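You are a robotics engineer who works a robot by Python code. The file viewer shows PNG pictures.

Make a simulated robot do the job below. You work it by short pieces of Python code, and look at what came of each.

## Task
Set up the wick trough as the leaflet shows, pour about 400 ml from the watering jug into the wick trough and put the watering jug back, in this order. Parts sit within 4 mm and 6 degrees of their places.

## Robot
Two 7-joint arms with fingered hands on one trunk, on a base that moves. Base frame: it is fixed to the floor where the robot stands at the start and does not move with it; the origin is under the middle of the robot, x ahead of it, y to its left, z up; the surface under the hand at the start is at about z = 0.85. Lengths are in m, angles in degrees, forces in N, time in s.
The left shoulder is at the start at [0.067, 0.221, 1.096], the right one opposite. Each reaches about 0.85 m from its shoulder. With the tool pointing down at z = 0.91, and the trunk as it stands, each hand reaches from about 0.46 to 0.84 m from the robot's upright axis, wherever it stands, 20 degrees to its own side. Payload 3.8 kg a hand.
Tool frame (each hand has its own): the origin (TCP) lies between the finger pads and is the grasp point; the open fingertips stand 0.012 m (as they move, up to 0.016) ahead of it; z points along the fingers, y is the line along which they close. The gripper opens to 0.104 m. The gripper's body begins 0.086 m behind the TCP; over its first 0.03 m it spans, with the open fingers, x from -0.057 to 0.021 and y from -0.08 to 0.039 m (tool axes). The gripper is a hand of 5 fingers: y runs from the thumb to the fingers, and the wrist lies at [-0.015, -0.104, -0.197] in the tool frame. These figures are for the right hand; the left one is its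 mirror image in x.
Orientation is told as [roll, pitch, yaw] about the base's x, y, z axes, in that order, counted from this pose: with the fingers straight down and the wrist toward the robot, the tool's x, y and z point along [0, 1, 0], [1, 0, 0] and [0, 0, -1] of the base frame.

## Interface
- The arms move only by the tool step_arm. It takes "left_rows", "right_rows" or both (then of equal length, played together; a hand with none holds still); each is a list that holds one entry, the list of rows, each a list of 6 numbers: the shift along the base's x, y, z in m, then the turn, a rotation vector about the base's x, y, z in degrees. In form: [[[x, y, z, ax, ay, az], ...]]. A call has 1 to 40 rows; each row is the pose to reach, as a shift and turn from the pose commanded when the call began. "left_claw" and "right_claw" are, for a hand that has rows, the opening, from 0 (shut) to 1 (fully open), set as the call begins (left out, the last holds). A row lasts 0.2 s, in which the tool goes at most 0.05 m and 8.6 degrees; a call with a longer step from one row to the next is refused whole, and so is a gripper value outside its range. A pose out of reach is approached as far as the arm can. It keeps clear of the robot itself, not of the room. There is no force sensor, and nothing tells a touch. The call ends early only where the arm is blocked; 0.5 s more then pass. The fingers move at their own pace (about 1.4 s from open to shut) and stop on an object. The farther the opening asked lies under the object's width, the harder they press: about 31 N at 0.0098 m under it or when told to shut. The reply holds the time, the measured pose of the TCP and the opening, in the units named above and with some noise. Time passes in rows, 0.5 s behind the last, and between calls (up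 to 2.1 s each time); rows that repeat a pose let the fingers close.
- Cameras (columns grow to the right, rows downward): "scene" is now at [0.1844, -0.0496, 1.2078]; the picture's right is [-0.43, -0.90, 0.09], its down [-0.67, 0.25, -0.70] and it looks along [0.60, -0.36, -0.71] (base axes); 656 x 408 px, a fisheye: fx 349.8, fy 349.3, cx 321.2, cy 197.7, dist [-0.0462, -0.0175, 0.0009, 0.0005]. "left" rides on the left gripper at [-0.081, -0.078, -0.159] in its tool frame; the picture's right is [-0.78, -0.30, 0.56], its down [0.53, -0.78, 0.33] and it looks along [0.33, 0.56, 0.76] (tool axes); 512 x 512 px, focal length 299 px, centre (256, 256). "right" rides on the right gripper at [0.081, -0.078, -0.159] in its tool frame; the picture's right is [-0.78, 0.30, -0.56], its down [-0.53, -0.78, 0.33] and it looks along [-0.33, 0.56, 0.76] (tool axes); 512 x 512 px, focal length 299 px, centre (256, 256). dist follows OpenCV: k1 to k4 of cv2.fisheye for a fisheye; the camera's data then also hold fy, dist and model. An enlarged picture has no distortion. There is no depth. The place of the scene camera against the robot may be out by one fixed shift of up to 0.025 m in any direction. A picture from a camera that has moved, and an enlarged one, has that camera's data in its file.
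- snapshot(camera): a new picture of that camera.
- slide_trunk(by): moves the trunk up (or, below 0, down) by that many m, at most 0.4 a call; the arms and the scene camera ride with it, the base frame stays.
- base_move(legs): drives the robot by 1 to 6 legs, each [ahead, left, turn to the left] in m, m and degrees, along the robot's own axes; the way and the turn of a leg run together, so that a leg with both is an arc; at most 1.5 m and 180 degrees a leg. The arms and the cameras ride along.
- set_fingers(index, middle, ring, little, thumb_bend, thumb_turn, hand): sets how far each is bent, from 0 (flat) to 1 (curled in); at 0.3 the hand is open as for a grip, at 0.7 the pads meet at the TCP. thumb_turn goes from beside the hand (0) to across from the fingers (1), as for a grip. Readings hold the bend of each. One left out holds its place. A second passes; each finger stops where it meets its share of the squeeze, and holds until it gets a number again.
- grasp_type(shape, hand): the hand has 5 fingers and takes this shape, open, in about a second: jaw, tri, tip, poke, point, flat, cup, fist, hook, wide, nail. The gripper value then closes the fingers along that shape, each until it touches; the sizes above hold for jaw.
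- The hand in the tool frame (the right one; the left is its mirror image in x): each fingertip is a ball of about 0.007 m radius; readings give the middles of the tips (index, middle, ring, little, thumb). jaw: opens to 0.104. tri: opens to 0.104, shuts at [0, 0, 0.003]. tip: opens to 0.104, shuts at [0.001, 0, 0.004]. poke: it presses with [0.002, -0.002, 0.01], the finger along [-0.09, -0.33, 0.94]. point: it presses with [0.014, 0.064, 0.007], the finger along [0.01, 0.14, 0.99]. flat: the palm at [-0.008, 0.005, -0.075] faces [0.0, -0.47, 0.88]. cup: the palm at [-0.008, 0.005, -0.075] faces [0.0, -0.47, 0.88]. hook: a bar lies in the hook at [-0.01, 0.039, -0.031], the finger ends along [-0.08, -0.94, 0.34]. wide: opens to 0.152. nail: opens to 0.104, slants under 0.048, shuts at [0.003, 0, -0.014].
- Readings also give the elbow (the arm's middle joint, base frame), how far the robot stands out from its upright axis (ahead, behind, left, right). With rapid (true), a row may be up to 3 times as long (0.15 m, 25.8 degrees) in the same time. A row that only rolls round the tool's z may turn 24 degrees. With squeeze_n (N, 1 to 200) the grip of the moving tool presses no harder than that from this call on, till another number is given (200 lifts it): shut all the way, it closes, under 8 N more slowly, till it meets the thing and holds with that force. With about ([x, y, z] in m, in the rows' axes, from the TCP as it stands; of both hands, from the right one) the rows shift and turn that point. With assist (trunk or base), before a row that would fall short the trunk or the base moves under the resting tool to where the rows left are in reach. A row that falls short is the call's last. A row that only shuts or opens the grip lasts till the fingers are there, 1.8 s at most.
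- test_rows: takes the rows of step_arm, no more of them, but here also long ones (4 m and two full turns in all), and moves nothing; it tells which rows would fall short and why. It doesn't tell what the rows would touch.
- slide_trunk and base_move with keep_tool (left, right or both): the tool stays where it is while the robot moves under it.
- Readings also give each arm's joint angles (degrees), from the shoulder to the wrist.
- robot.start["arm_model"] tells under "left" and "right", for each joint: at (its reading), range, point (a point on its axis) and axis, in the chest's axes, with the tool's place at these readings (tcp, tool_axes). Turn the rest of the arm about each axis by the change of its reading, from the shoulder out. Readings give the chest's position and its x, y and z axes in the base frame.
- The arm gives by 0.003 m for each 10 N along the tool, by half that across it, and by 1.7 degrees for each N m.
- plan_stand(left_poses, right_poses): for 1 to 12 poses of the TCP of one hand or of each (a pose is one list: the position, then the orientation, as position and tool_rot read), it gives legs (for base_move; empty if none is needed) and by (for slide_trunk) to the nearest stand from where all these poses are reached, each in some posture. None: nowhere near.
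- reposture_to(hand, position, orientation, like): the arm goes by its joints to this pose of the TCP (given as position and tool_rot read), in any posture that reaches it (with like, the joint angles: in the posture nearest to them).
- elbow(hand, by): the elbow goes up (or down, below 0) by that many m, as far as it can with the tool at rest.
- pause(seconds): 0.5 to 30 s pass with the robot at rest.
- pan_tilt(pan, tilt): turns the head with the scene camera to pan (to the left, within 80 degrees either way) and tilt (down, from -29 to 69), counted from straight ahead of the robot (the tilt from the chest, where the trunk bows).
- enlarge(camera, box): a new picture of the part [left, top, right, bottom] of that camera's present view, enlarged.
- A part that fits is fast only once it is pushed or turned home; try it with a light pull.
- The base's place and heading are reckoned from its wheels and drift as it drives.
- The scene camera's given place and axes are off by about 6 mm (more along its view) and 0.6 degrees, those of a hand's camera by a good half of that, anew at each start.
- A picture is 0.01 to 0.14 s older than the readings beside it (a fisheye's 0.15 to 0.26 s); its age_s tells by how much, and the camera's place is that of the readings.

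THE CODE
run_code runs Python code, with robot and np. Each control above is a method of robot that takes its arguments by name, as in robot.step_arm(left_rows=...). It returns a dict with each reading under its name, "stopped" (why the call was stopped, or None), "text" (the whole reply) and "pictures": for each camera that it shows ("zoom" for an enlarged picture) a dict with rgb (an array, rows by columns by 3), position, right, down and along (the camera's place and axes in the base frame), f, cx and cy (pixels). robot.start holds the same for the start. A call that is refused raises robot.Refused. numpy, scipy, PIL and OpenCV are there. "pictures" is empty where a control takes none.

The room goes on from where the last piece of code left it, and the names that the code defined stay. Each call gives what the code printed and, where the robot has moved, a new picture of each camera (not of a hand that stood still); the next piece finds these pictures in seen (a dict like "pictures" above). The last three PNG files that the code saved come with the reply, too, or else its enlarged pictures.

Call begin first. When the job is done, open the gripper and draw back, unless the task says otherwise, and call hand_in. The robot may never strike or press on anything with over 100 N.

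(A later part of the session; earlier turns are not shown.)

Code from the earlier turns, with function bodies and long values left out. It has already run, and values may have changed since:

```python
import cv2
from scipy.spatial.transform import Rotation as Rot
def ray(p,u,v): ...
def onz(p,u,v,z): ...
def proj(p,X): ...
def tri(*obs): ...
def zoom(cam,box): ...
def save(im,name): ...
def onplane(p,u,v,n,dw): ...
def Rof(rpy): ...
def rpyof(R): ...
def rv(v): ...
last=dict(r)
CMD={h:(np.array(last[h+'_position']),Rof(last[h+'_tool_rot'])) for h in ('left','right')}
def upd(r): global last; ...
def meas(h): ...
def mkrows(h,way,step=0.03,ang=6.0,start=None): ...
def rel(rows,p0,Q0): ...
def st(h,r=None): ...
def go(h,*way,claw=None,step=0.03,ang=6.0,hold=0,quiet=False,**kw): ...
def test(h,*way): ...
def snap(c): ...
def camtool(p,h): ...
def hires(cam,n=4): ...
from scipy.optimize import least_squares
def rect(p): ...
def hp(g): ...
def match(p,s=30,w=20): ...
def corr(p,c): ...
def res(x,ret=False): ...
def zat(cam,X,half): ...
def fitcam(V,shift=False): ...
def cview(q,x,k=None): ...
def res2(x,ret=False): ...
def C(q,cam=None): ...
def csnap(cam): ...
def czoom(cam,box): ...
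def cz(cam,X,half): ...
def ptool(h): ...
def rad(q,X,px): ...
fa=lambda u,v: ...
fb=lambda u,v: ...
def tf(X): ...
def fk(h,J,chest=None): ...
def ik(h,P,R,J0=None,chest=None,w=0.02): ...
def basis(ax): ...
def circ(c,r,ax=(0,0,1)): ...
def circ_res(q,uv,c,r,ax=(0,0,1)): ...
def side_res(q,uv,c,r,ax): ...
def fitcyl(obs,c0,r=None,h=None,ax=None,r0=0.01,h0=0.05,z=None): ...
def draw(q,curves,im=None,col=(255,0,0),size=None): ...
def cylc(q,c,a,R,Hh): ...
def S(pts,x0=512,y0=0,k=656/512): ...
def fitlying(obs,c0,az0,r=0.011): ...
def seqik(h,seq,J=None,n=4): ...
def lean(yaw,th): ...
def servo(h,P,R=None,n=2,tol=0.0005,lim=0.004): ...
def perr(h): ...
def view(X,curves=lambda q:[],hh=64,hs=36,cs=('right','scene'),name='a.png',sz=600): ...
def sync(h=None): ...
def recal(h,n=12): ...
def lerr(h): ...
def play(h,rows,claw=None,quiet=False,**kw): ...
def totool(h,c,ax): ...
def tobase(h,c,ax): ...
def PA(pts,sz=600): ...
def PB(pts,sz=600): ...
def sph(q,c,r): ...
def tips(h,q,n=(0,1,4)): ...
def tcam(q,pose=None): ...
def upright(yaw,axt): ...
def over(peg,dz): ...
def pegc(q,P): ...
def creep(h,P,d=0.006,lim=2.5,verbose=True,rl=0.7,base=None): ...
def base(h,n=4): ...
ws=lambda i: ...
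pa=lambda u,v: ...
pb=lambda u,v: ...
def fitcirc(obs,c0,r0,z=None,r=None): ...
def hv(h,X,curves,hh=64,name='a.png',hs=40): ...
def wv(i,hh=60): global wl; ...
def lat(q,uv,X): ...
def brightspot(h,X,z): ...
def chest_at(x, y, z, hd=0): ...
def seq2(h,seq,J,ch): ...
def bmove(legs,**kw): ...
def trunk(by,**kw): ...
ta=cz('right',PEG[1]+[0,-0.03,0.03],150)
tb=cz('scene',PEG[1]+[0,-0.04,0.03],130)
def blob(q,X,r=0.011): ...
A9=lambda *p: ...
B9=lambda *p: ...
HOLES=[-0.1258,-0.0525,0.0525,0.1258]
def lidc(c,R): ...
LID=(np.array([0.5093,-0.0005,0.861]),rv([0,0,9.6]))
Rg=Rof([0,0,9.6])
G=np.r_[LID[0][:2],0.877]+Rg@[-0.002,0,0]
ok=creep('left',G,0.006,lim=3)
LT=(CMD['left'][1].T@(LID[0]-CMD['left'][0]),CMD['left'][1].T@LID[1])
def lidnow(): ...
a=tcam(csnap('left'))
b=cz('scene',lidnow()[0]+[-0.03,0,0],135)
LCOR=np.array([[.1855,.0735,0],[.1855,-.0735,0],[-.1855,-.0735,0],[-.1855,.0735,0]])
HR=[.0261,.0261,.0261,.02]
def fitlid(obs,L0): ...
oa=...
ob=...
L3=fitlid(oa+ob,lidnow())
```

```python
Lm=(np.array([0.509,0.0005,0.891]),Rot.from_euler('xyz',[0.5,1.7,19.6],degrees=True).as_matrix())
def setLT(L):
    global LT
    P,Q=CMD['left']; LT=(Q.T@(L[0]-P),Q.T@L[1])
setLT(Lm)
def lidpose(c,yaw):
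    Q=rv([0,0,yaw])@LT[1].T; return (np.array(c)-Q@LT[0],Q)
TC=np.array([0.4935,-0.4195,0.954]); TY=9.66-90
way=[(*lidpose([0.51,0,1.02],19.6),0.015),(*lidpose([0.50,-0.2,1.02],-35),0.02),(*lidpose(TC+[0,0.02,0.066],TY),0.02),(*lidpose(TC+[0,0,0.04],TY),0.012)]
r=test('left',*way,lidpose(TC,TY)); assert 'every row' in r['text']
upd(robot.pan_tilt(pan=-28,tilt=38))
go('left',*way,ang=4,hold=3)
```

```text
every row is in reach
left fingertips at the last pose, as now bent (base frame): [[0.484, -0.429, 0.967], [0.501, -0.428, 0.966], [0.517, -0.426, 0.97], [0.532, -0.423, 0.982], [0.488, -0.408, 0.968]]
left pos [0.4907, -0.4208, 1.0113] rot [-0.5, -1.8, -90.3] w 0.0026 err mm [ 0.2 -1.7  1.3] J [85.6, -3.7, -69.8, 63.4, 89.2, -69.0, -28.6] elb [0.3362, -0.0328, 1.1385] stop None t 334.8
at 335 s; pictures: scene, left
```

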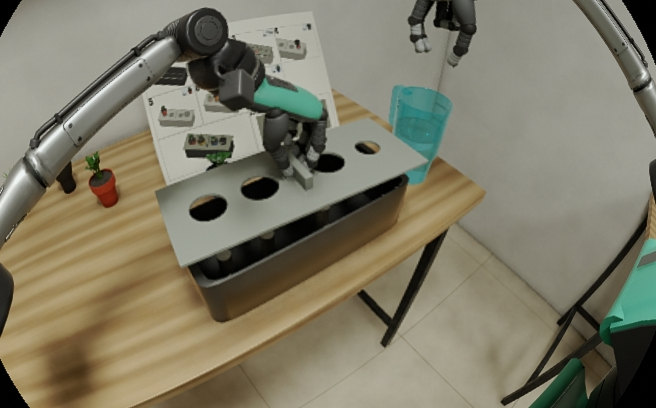

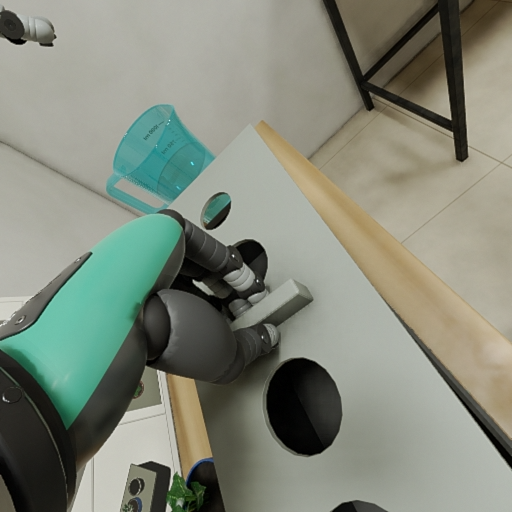

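```python
go('right',([0.44,-0.66,1.10],[0,-10,55]),hold=3)
def trc(c=None,yaw=None):
    c=TC if c is None else c; R=rv([0,0,TY if yaw is None else yaw]); o=[]
    for L,Wd,zz in ((.1795,.070,0.950),(.1795,.070,0.85)):
        o.append(np.r_[c[:2],zz]+np.array([[L,Wd,0],[L,-Wd,0],[-L,-Wd,0],[-L,Wd,0],[L,Wd,0]])@R.T)
    return o
def lv(ov=True):
    a=cz('right',TC+[0,-0.03,0.0],150); b=cz('scene',TC+[0,0.0,0.0],150)
    ims=[]
    for q in (a,b):
        im=cv2.resize(q['rgb'],(900,900),interpolation=cv2.INTER_CUBIC)
        if ov: draw(q,lidc(*lidnow()),im); draw(q,trc(),im,(0,255,255))
        ims.append(im)
    save(np.hstack(ims),'a.png'); return a,b
a,b=lv()
save(np.hstack([cv2.resize(q['rgb'],(900,900),interpolation=cv2.INTER_CUBIC) for q in (a,b)]),'b.png')
```

```text
right pos [0.4401, -0.6602, 1.1024] rot [-0.1, -10.3, 54.7] w 0.0362 err mm [ 0.1 -0.2  2.4] J [75.0, 94.3, -54.8, 88.7, 131.4, -78.8, -58.5] elb [0.0597, -0.7246, 1.1963] stop None t 337.8
at 338 s; pictures: scene, right, a.png, b.png
```

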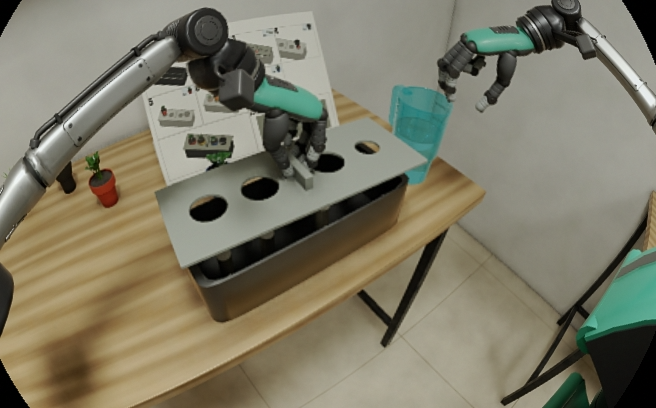

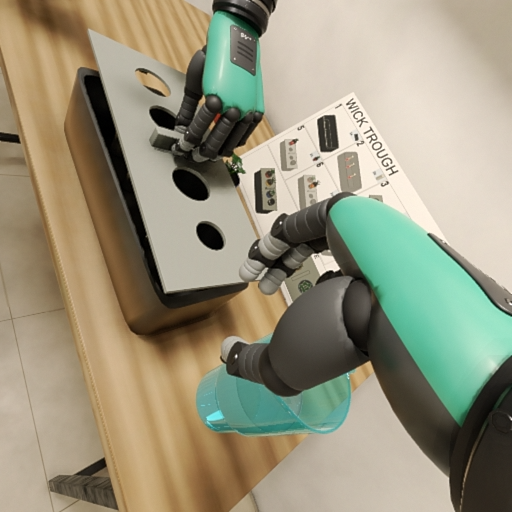

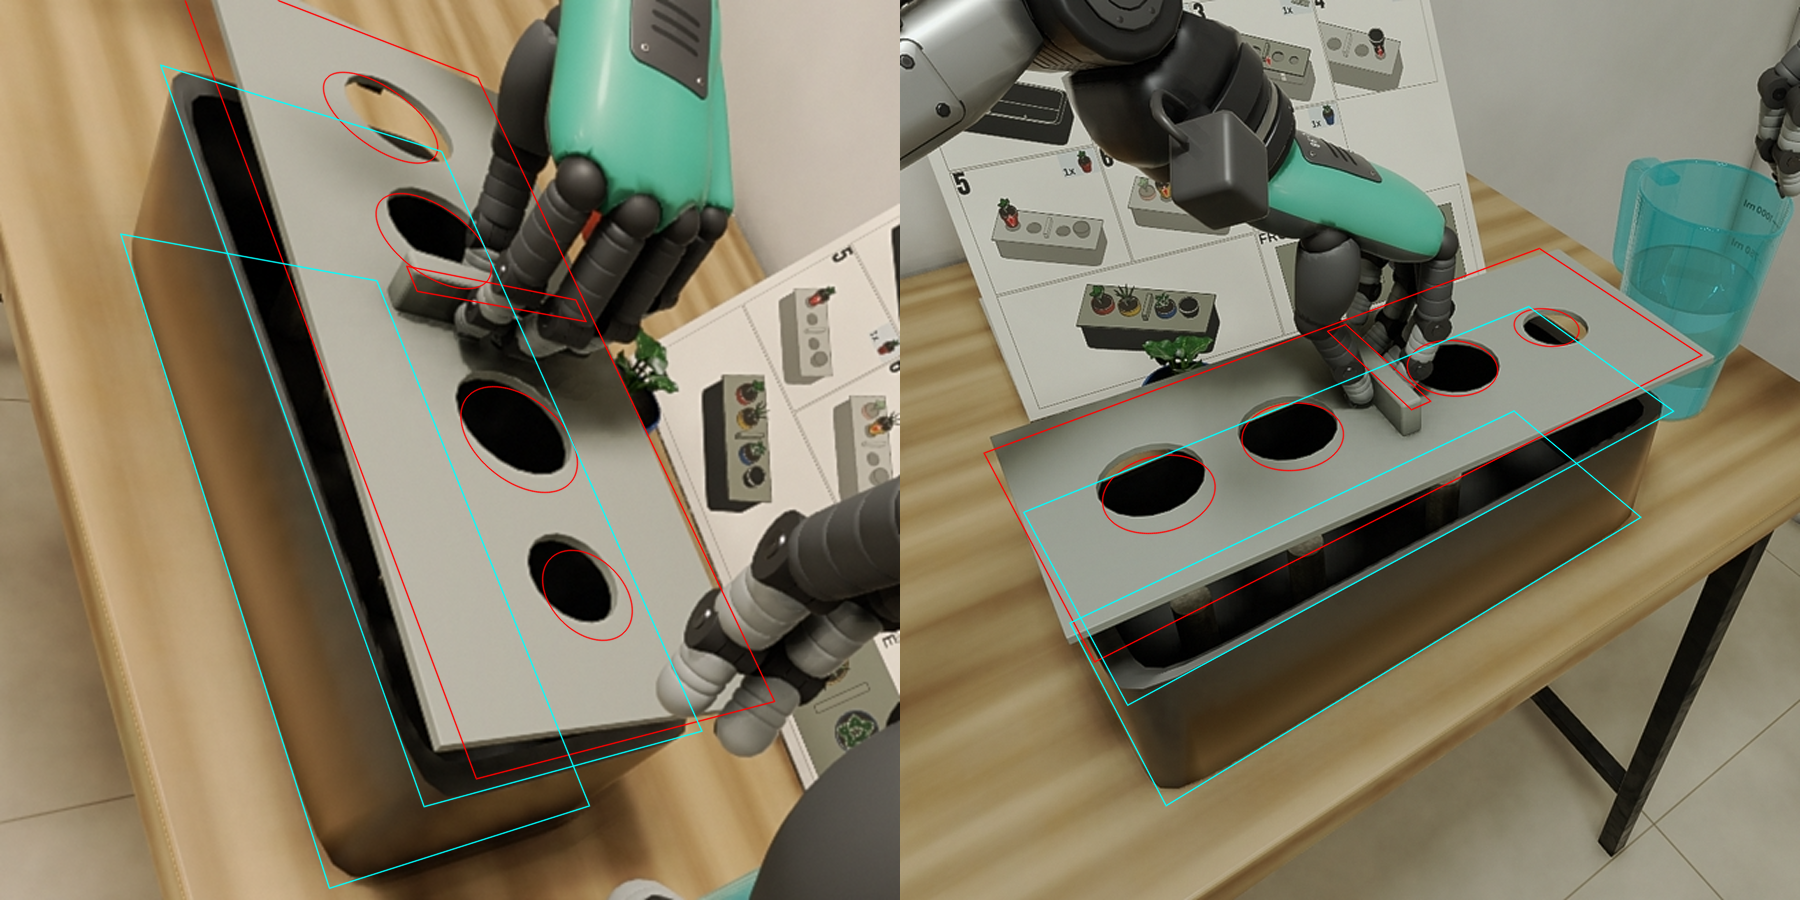

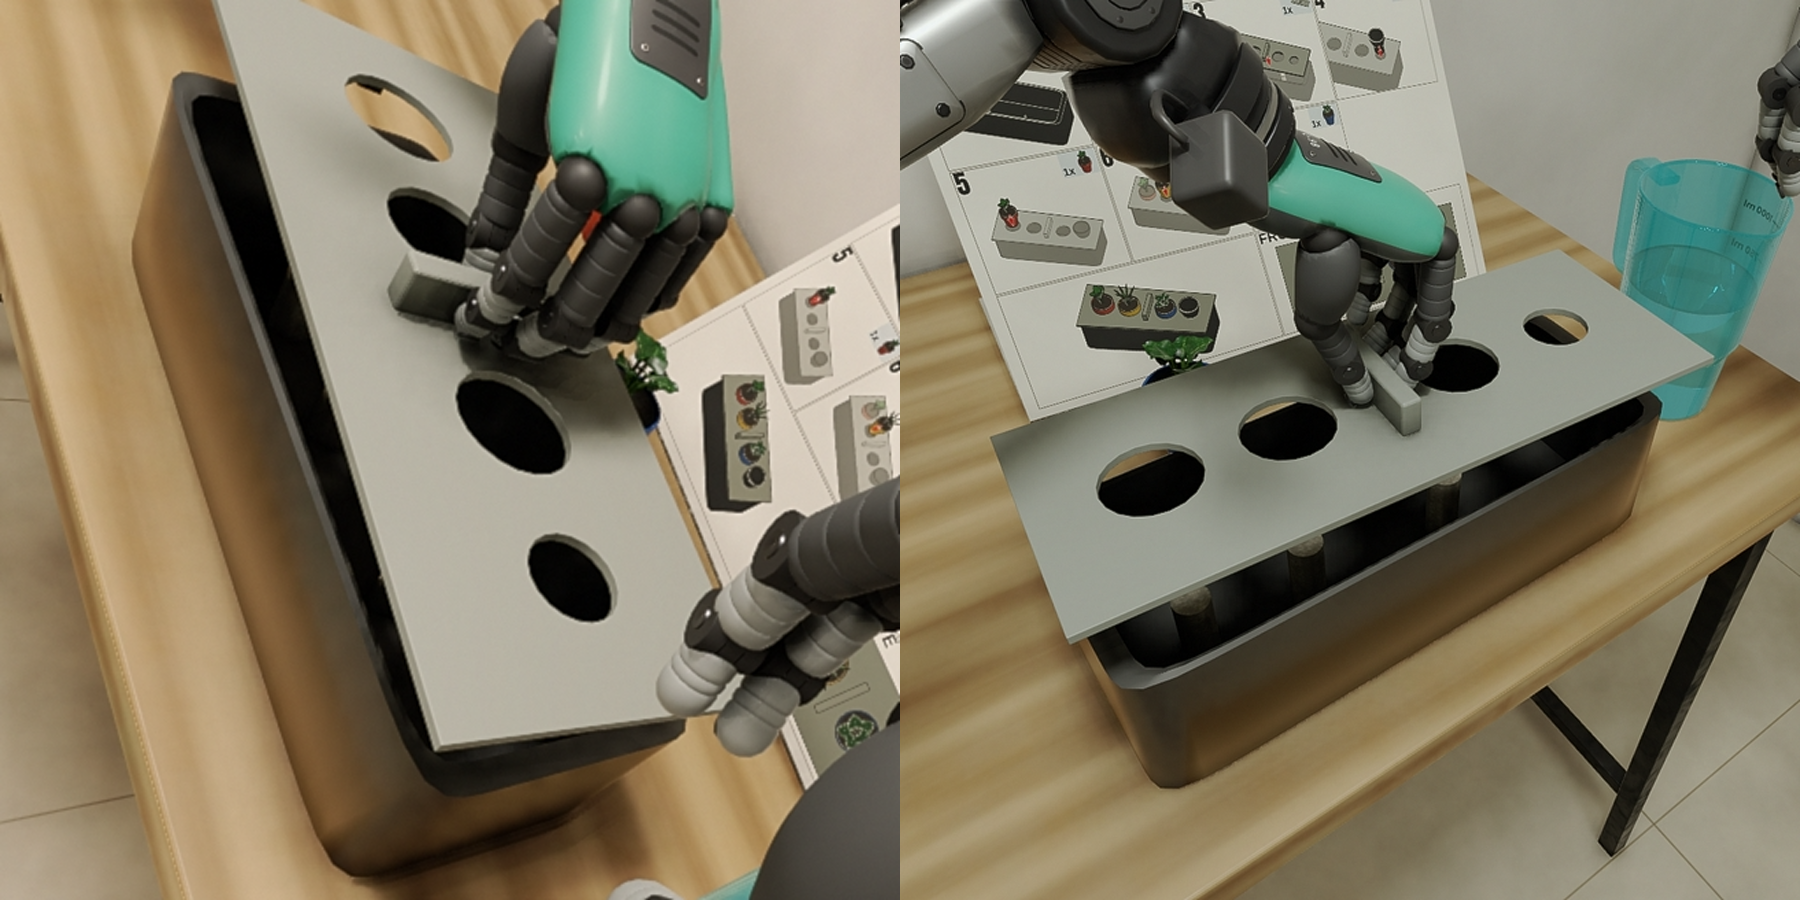

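```python
P9=lambda p:PA(p,900); Q9=lambda p:PB(p,900)
oa=[(a,'c',1,P9([(440,747)])),(a,'e',1,P9([(218,0),(330,376)])),(a,'e',0,P9([(640,721)])),(a,'e',3,P9([(660,462),(705,565)])),(a,'e',2,P9([(400,43),(470,78)])),
 (a,'h',3,P9([(528,568),(557,533),(617,590),(590,623)])),(a,'h',2,P9([(456,400),(490,370),(571,440),(540,474)])),(a,'h',0,P9([(345,87),(368,74),(453,146),(437,161)]))]
ob=[(b,'c',3,Q9([(990,437)])),(b,'c',2,Q9([(1068,637)])),(b,'c',1,Q9([(1714,355)])),(b,'c',0,Q9([(1560,250)])),
 (b,'h',0,Q9([(1097,487),(1205,470),(1160,443),(1140,517)])),(b,'h',1,Q9([(1238,432),(1337,422),(1293,396),(1283,461)])),(b,'h',3,Q9([(1523,324),(1588,329),(1553,310),(1558,345)]))]
L1=fitlid(oa,lidnow()); L2=fitlid(ob,lidnow()); L3=fitlid(oa+ob,lidnow())
def fittr(obs):
    def f(x):
        R=rv([0,0,x[2]]); c=np.r_[x[:2],0.950]; o=[]
        co=np.array([[x[3],x[4],0],[x[3],-x[4],0],[-x[3],-x[4],0],[-x[3],x[4],0]])
        for q,i,pts in obs:
            for uv in pts:
                o_,d=ray(q,*uv); X=c+R@co[i]; t=R@(co[(i+1)%4]-co[i]); n=np.cross(t,d); o.append((X-o_)@n/np.linalg.norm(n))
        return np.array(o)*1000
    s=least_squares(f,[*TC[:2],TY,.18,.07]); print(s.x,s.fun.round(1)); return s.x
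T8=lambda p:PB(p,800)
xt=fittr([(tb,3,T8([(920,309),(1100,260),(1300,207)])),(tb,2,T8([(862,395),(897,473)])),(tb,1,T8([(1020,497),(1250,421),(1440,354)])),(tb,0,T8([(1420,224),(1480,276)]))])
xt2=fittr([(ta,3,PA([(100,76),(300,185),(550,322)],800)),(ta,1,PA([(50,632),(300,717),(500,786)],800)),(ta,0,PA([(760,545),(720,700)],800)),(tb,2,T8([(862,395),(897,473)]))])
```

```text
lid [ 0.4932 -0.4154  0.998 ] rpy [ -1.53  -1.16 -84.66] rms 0.42
lid [ 0.4962 -0.4196  0.9957] rpy [ -2.38  -1.38 -84.89] rms 0.45
lid [ 0.4922 -0.4178  0.9996] rpy [ -2.44  -1.19 -84.65] rms 0.93
[  0.4944  -0.4213 -80.678    0.1803   0.0698] [ 0.2 -0.3  0.  -1.   1.   0.7 -0.7  0.  -0.   0. ]
[  0.4933  -0.4206 -80.4357   0.1795   0.0702] [ 0.7  0.  -0.7  0.9  0.1 -1.  -0.8  0.8 -0.9  0.9]
at 338 s; pictures: none, as the robot has not moved
```

```python
TC=np.array([0.4938,-0.4208,0.9545]); TY=-80.45
setLT((np.array([0.4940,-0.4178,0.9975]),Rot.from_euler('xyz',[-2.1,-1.2,-84.7],degrees=True).as_matrix()))
go('left',(*lidpose(TC+[0,0,0.04],TY),0.005),(*lidpose(TC+[0,0,0.016],TY),0.005),ang=1,hold=4)
def lv(ov=True):
    a=cz('right',TC+[0,-0.04,0.0],160); b=cz('scene',TC+[0,0.0,0.0],150)
    ims=[]
    for q in (a,b):
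        im=cv2.resize(q['rgb'],(900,900),interpolation=cv2.INTER_CUBIC)
        if ov: draw(q,lidc(*lidnow()),im)
        ims.append(im)
    save(np.hstack(ims),'a.png'); return a,b
a,b=lv()
```

```text
left pos [0.4899, -0.4237, 0.9834] rot [1.5, -0.2, -86.0] w 0.0026 err mm [-0.1 -1.   0.6] J [90.3, -1.7, -81.7, 66.4, 92.9, -59.7, -21.9] elb [0.3375, -0.0262, 1.1553] stop None t 340.7
at 341 s; pictures: scene, left, a.png
```

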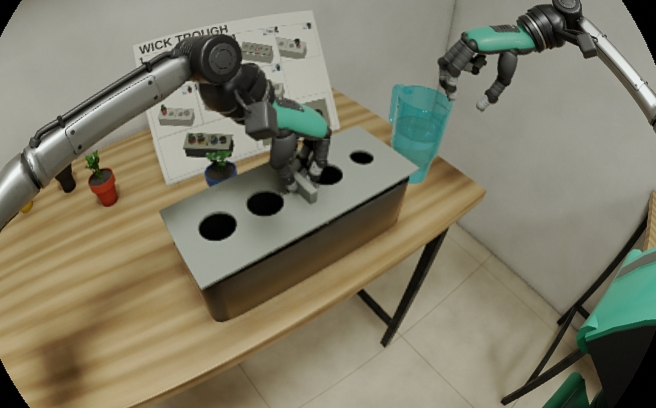

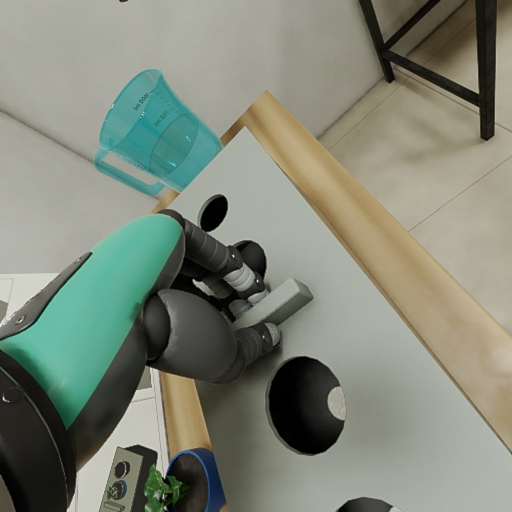

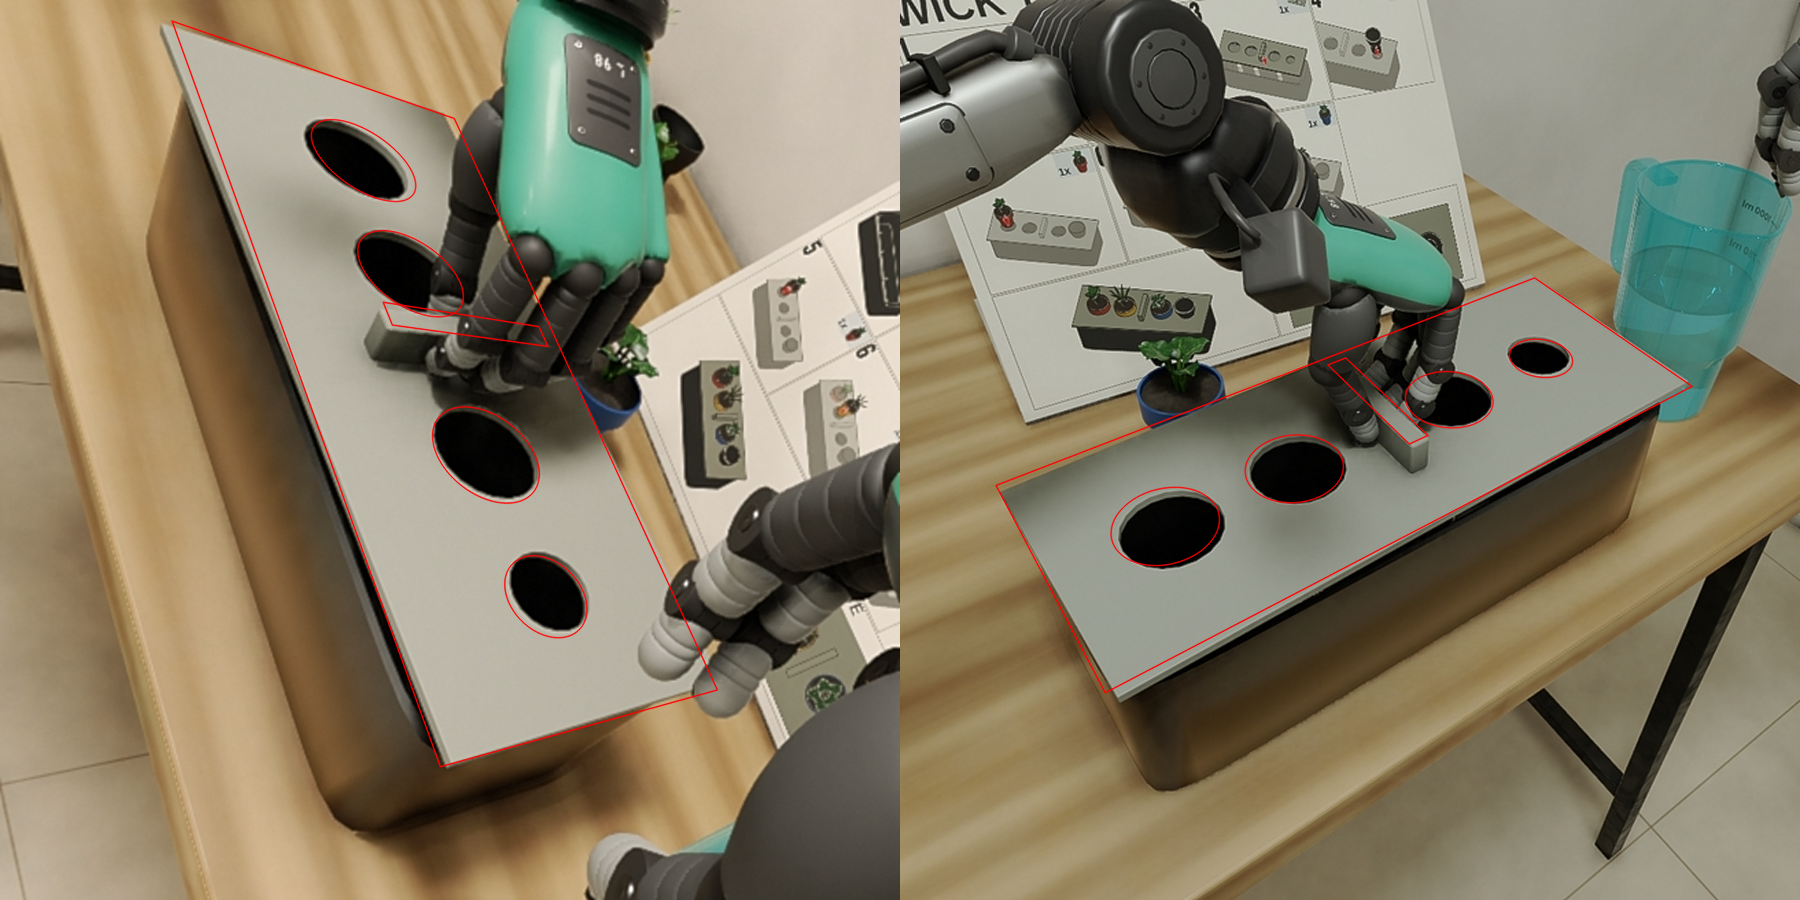

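```python
def corners(L,sz=300):
    c,R=L; out=[]; rows=[]
    for cam,half in (('right',22),('scene',22)):
        qs=[cz(cam,c+R@k_,half) for k_ in LCOR]; out.append(qs)
        rows.append(np.hstack([cv2.resize(q['rgb'],(sz,sz),interpolation=cv2.INTER_AREA) for q in qs]))
    save(np.vstack(rows),'a.png'); return out
CQ=corners(lidnow())
```

```text
at 341 s; pictures: a.png
```

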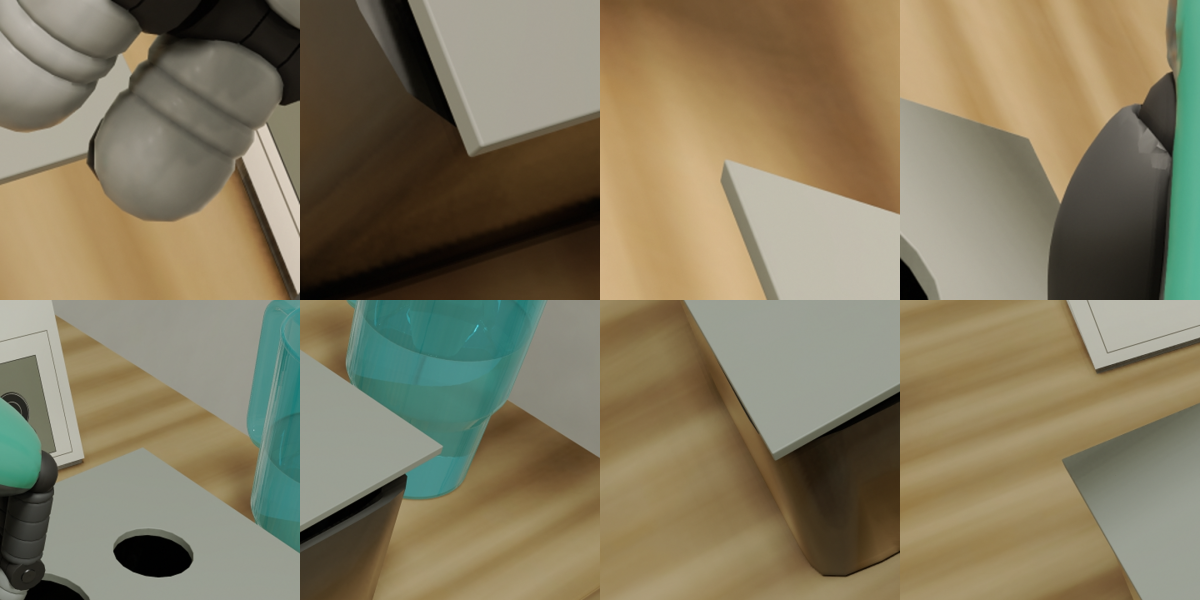

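```python
def cobs(CQ,R_,S_,sz=300):
    o=[]
    for qs,D in zip(CQ,(R_,S_)):
        o.append([(qs[i],'c',i,[(u*qs[i]['rgb'].shape[0]/sz,v*qs[i]['rgb'].shape[0]/sz)]) for i,(u,v) in D.items()])
    return o
oa,ob=cobs(CQ,{1:(179,146),2:(126,160),3:(129,138)},{0:(143,148),1:(142,146),2:(175,154),3:(162,161)})
L2=fitlid(ob,lidnow()); L3=fitlid(oa+ob,lidnow())
for i in range(3): print(tri((oa[i][0],*oa[i][3][0]),(ob[i+1][0],*ob[i+1][3][0])))
print('predicted',lidnow()[0])
```

```text
lid [ 0.496  -0.4226  0.968 ] rpy [  0.36  -0.44 -79.14] rms 0.31
lid [ 0.4934 -0.4213  0.9705] rpy [  0.2   -0.25 -79.04] rms 0.8
(array([ 0.4561, -0.6152,  0.9717]), [0.0005, 0.0005])
(array([ 0.3862, -0.2548,  0.97  ]), [0.0, 0.0])
(array([ 0.5285, -0.2267,  0.9713]), [0.0001, 0.0001])
predicted [ 0.4938 -0.4208  0.9705]
at 341 s; pictures: none, as the robot has not moved
```

```python
setLT((np.array([0.4938,-0.4214,0.9702]),Rot.from_euler('xyz',[0.25,-0.3,-79.07],degrees=True).as_matrix()))
go('left',(*lidpose(TC+[0,0,0.013],TY),0.002),ang=0.5,hold=3)
B0=base('left',2)
creep('left',lidpose(TC+[0,0,-0.002],TY)[0],0.002,base=B0,lim=3,rl=0.6)
CQ=corners(lidnow()); print(lidnow()[0])
```

```text
left pos [0.4891, -0.4236, 0.9806] rot [1.4, -0.2, -87.0] w 0.0026 err mm [-1.  -1.5  0.4] J [91.2, -1.8, -84.1, 65.6, 96.0, -58.3, -23.9] elb [0.3364, -0.0294, 1.1609] stop None t 342.0
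   [ 0.4901 -0.4221  0.9783] de [-0.9 -0.1  0.5] dr [-0.15 -0.05  0.17] w 0.0026
   [ 0.4901 -0.4221  0.9764] de [-0.3  0.5 -0.7] dr [-0.11 -0.04  0.19] w 0.0026
   [ 0.4901 -0.4221  0.9745] de [-0.5 -0.6 -0.4] dr [-0.   -0.08  0.04] w 0.0026
   [ 0.4901 -0.4221  0.9727] de [-0.3  0.3  0.3] dr [-0.18 -0.08  0.16] w 0.0024
   [ 0.4901 -0.4221  0.9708] de [ 0.4  0.6 -0.4] dr [-0.06 -0.15  0.18] w 0.0024
   [ 0.4901 -0.4221  0.9689] de [-0.3  0.7 -0.2] dr [-0.18 -0.1   0.16] w 0.0024
   [ 0.4901 -0.4221  0.967 ] de [0.  0.1 0.5] dr [-0.09  0.02  0.13] w 0.0024
   [ 0.4901 -0.4221  0.9652] de [0.8 0.4 1.4] dr [-0.16 -0.13  0.2 ] w 0.0024
[ 0.4938 -0.4208  0.9525]
at 347 s; pictures: scene, left, a.png
```

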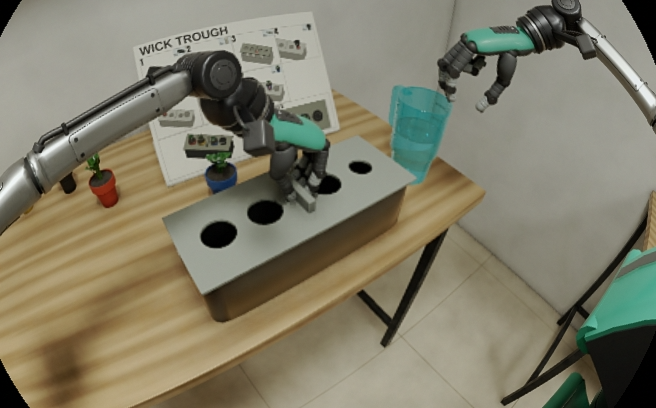

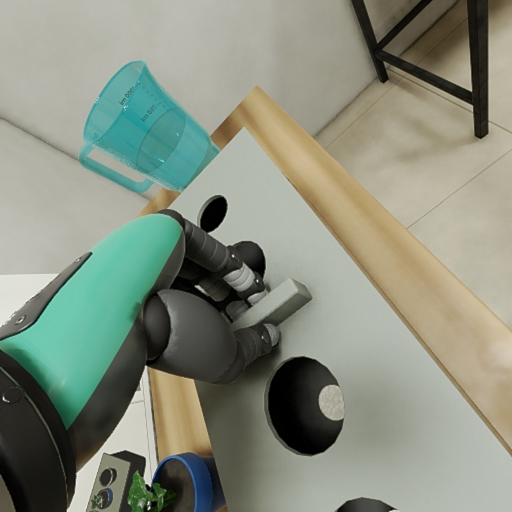

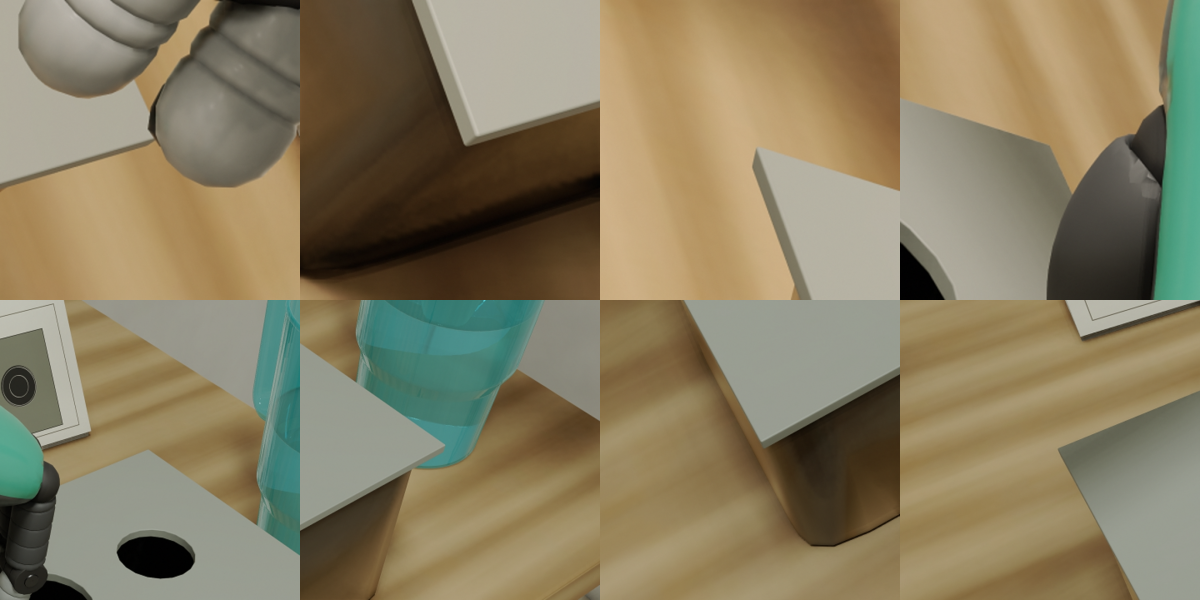

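```python
oa,ob=cobs(CQ,{1:(175,136),2:(158,148),3:(149,145)},{0:(149,150),1:(145,145),2:(164,141),3:(158,150)})
L3=fitlid(oa+ob,lidnow())
for i in range(3): print(tri((oa[i][0],*oa[i][3][0]),(ob[i+1][0],*ob[i+1][3][0])))
creep('left',lidpose(TC+[0,0,-0.005],TY)[0],0.0015,base=B0,lim=4.5,rl=0.8)
```

```text
lid [ 0.4948 -0.421   0.9539] rpy [ -0.46  -0.04 -79.96] rms 0.7
(array([ 0.4544, -0.6147,  0.9552]), [0.0, 0.0])
(array([ 0.3905, -0.2527,  0.9548]), [0.0003, 0.0003])
(array([ 0.5332, -0.2264,  0.9543]), [0.0002, 0.0002])
   [ 0.4901 -0.4221  0.9637] de [ 0.1 -0.2  3. ] dr [-0.21 -0.17  0.22] w 0.0024
   [ 0.4901 -0.4221  0.9622] de [ 0.1 -0.3  4.5] dr [-0.26 -0.19  0.24] w 0.0024
contact?
at 348 s; pictures: scene
```

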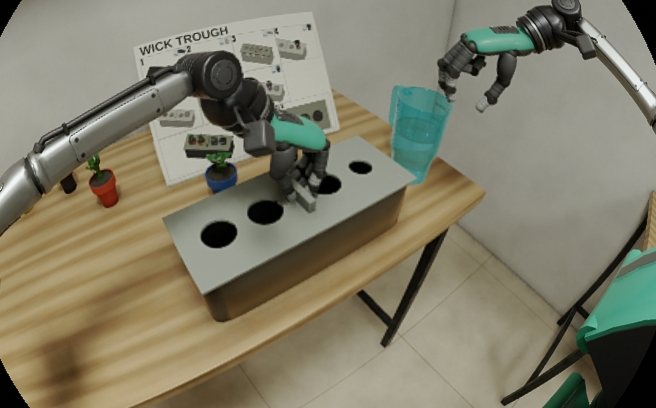

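```python
go('left',(lidpose(TC+[0,0,-0.001],TY)[0],None),hold=1,quiet=True)
go('left',(None,None),claw=0.35,hold=6)
P=CMD['left'][0]
go('left',(P+[0,0,0.03],None,0.008),(P+[0,0.02,0.12],None,0.02),([0.52,-0.1,1.12],[0,0,-30]),([0.55,0.12,1.10],[0,0,0]),quiet=True)
go('right',([0.44,-0.64,1.13],[0,-10,50]),hold=3)
LID=(TC.copy(),rv([0,0,-80.1]))
CQ=corners(LID)
```

```text
left pos [0.4892, -0.4239, 0.9667] rot [1.4, -0.2, -87.4] w 0.0372 err mm [-0.9 -1.8  0.5] J [90.7, -1.9, -85.5, 65.2, 96.7, -57.0, -25.0] elb [0.3362, -0.0261, 1.1541] stop None t 351.9
right pos [0.4389, -0.6405, 1.1318] rot [0.1, -10.1, 50.1] w 0.0362 err mm [-1.1 -0.5  1.8] J [78.7, 95.0, -52.7, 93.8, 128.1, -77.9, -47.7] elb [0.0558, -0.7212, 1.1977] stop None t 359.5
at 360 s; pictures: scene, right, left, a.png
```

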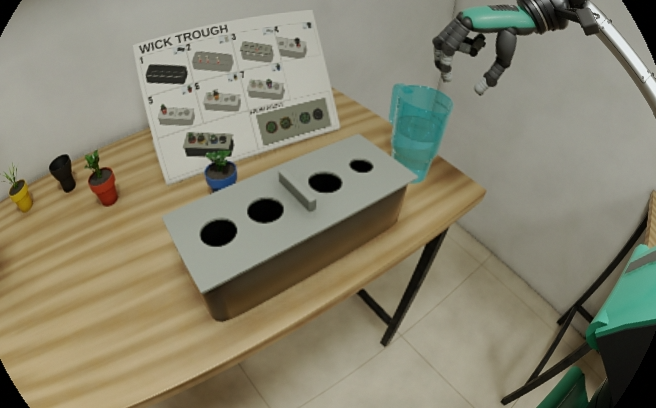

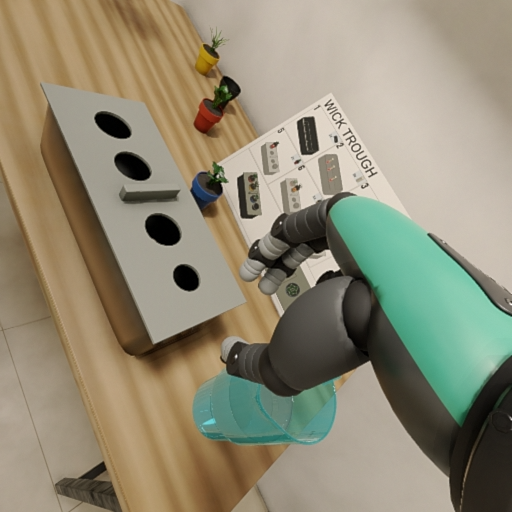

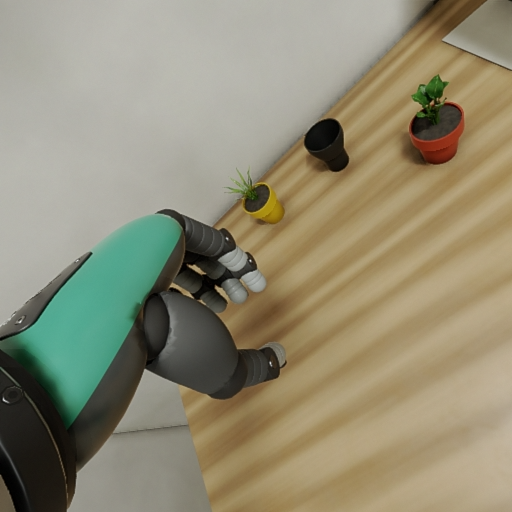

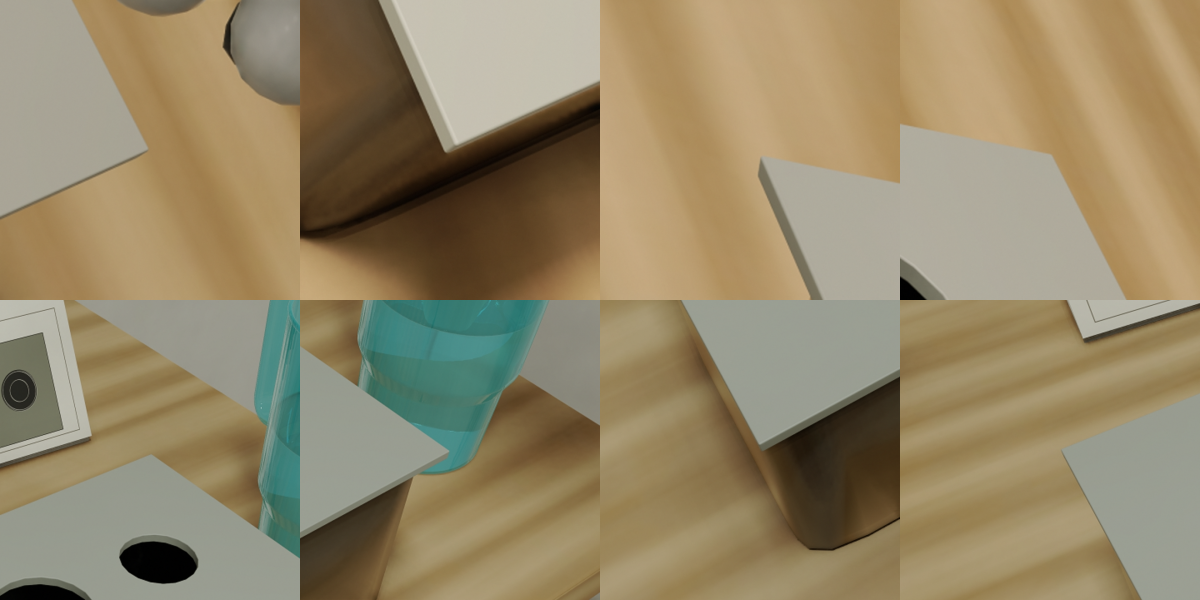

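```python
oa,ob=cobs(CQ,{0:(149,150),1:(154,146),2:(162,156),3:(152,155)},{0:(151,154),1:(149,152),2:(161,145),3:(161,151)})
L1=fitlid(oa,LID); L2=fitlid(ob,LID); LID=fitlid(oa+ob,LID); print('trough',TC,TY)
go('right',([0.47,-0.50,1.13],[0,0,15]),quiet=True)
bmove([[0.105,0.172,0]])
trunk(-0.075,keep_tool='both')
upd(robot.pan_tilt(pan=0,tilt=18))
go('right',([0.62,-0.18,1.12],[0,0,25]),([0.70,-0.10,1.10],[0,0,25]),hold=3)
FUN=np.array([0.836,0.006,0.85]); YEL=np.array([0.826,0.147,0.85]); BLU=np.array([0.652,-0.343,0.85])
a=cz('right',FUN+[0,0,0.04],50); b=cz('scene',FUN+[0,0,0.04],32); c_=cz('left',FUN+[0,0,0.04],45)
save(np.hstack([cv2.resize(q['rgb'],(600,600)) for q in (a,b,c_)]),'a.png')
```

```text
lid [ 0.4955 -0.4193  0.9527] rpy [ -0.14   0.15 -80.11] rms 0.16
lid [ 0.496  -0.4222  0.952 ] rpy [ -0.02  -0.21 -80.2 ] rms 0.22
lid [ 0.4944 -0.4209  0.9541] rpy [ -0.29  -0.03 -80.15] rms 0.64
trough [ 0.4938 -0.4208  0.9545] -80.45
[ 0.0055 -0.2137  0.1   ] -> [0.1171, -0.0357, -0.1] None [0.603, 0.376, 0.556, 0.575]
None [0.1409, -0.0388, 1.1095] [-0.183, 0.273]
right pos [0.7022, -0.0995, 1.1002] rot [-0.1, 0.1, 24.8] w 0.0362 err mm [2.2 0.5 0.2] J [101.6, 29.0, -57.0, 88.6, 69.4, -91.4, 28.5] elb [0.4476, -0.3801, 1.1203] stop None t 370.3
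at 370 s; pictures: scene, right, left, a.png
```

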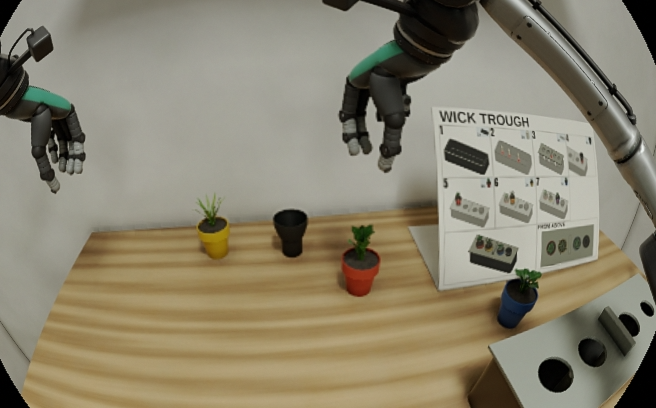

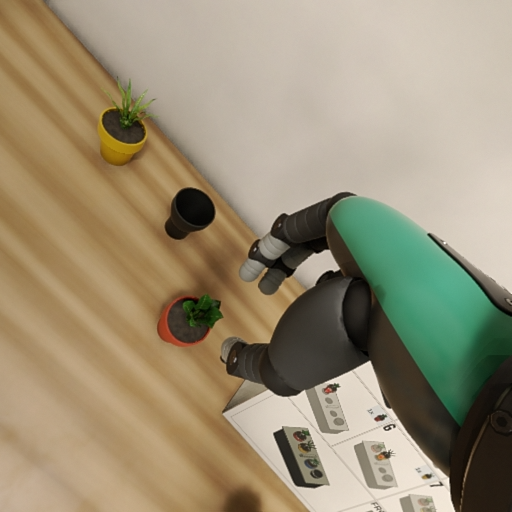

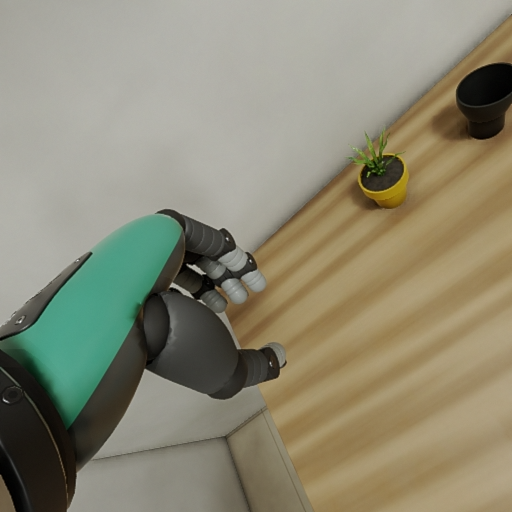

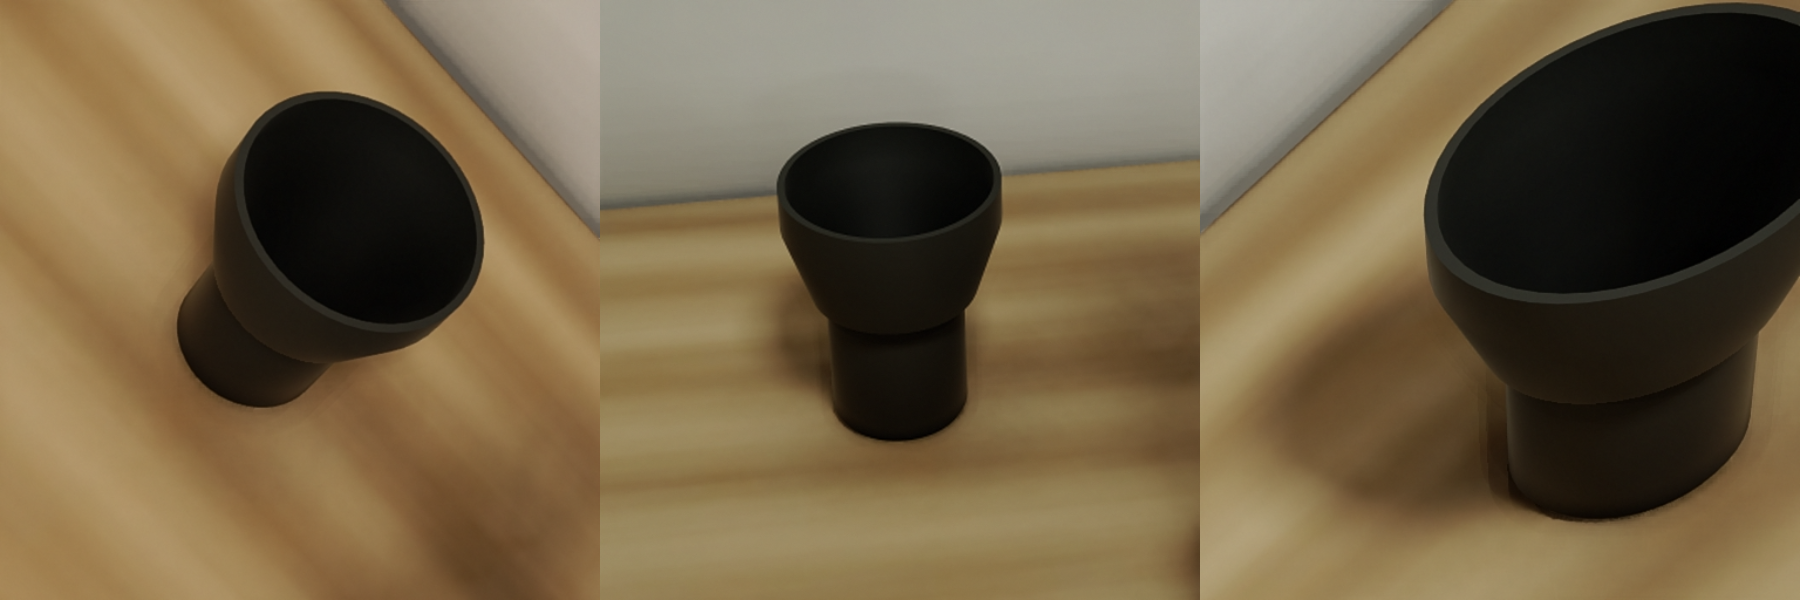

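```python
PC=lambda p:PA([(u-1200,v) for u,v in p])
ft=fitcirc([(a,PA([(234,180),(325,92),(484,240),(395,333),(270,112),(430,135),(290,295)])),(b,PB([(777,187),(1001,176),(890,122),(885,244)]))],[0.836,0.006,0.925],0.029)
ft2=fitcirc([(c_,PC([(1424,215),(1730,3),(1560,303),(1500,86)]))],[0.836,0.006,0.925],0.029,z=ft[0][2])
fb_=fitcirc([(a,PA([(177,325),(260,407),(205,382)])),(b,PB([(832,400),(968,398),(897,441)]))],[0.836,0.006,0.85],0.018)
for uv in [(780,230),(1001,220),(815,305),(977,298),(830,330)]:
    q=b; n=np.cross(ft[0]-q['position'],[0,0,1.]); n=np.cross(n,[0,0,1.]); n/=np.linalg.norm(n); X=onplane(q,*PB([uv])[0],n,n@ft[0]); print(uv,round(np.linalg.norm((X-ft[0])[:2]),4),round(X[2],4))
print(ik('right',[0.836,0.006,0.922],[0,0,25]),ik('right',[0.836,0.006,1.0],[0,0,25]))
```

```text
[0.841  0.0103 0.924 ] r 0.0298 res [ 0.1  0.4 -0.1 -0.4 -0.2  0.   0.1 -0.4  0.2  0.1  0.3]
[0.8435 0.0093 0.924 ] r 0.03 res [-0.1 -0.1  0.1  0.1]
[0.8439 0.0108 0.8492] r 0.0192 res [ 0.7 -0.6 -0.3 -0.4  0.5  0.1]
(780, 230) 0.0296 0.91
(1001, 220) 0.0299 0.9092
(815, 305) 0.0217 0.8848
(977, 298) 0.0228 0.8839
(830, 330) 0.018 0.8761
(array([ 94.6932,  -0.8402, -67.2506,  39.4215,  59.7773, -62.9174,  13.6077]), 0.0, 22.2) (array([103.2873,  -3.8579, -65.5323,  33.1594,  63.9673, -68.3362,  10.3594]), 0.0, 19.1)
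at 370 s; pictures: none, as the robot has not moved
```

```python
FUN=np.array([0.842,0.0103,0.8495])
def func(c,ax): return [circ(c,0.019,ax),circ(c+ax*0.0345,0.022,ax),circ(c+ax*0.0745,0.030,ax)]
UP=np.array([0,0,1.])
Rg=Rof([0,0,25]); G=np.r_[FUN[:2],0.9205]+Rg@[0.0005,0,0]
go('right',([0.80,-0.02,1.05],Rg),(G+[0,0,0.07],None,0.02),claw=0.82,hold=2)
for dz in (0.055,0.04,0.03): go('right',(G+[0,0,dz],None),hold=1,quiet=True)
recal('right',4)
go('right',(G+[0,0,0.024],Rg),hold=1)
a,b=hv('right',FUN+[0,0,0.06],lambda q:func(FUN,UP),hh=90,hs=45)
```

```text
right pos [0.844, 0.0113, 0.9892] rot [0.0, 0.1, 24.8] w 0.0851 err mm [ 2.2  0.5 -1.3] J [104.7, -9.7, -65.8, 21.7, 65.6, -65.1, 5.6] elb [0.459, -0.183, 1.1313] stop None t 373.4
4 median [ 1.6 -0.4  0.1  0.9  0.3 -0. ] [-0.14  0.1  -0.14] sd [1.  0.8 0.7 1.  0.7 0.3]
right pos [0.841, 0.0103, 0.9458] rot [-0.1, 0.1, 24.9] w 0.0851 err mm [-0.8 -0.5  1.3] J [102.6, -3.5, -79.4, 32.5, 74.2, -60.4, 12.3] elb [0.4712, -0.2117, 1.1113] stop None t 376.2
at 376 s; pictures: scene, right, a.png
```

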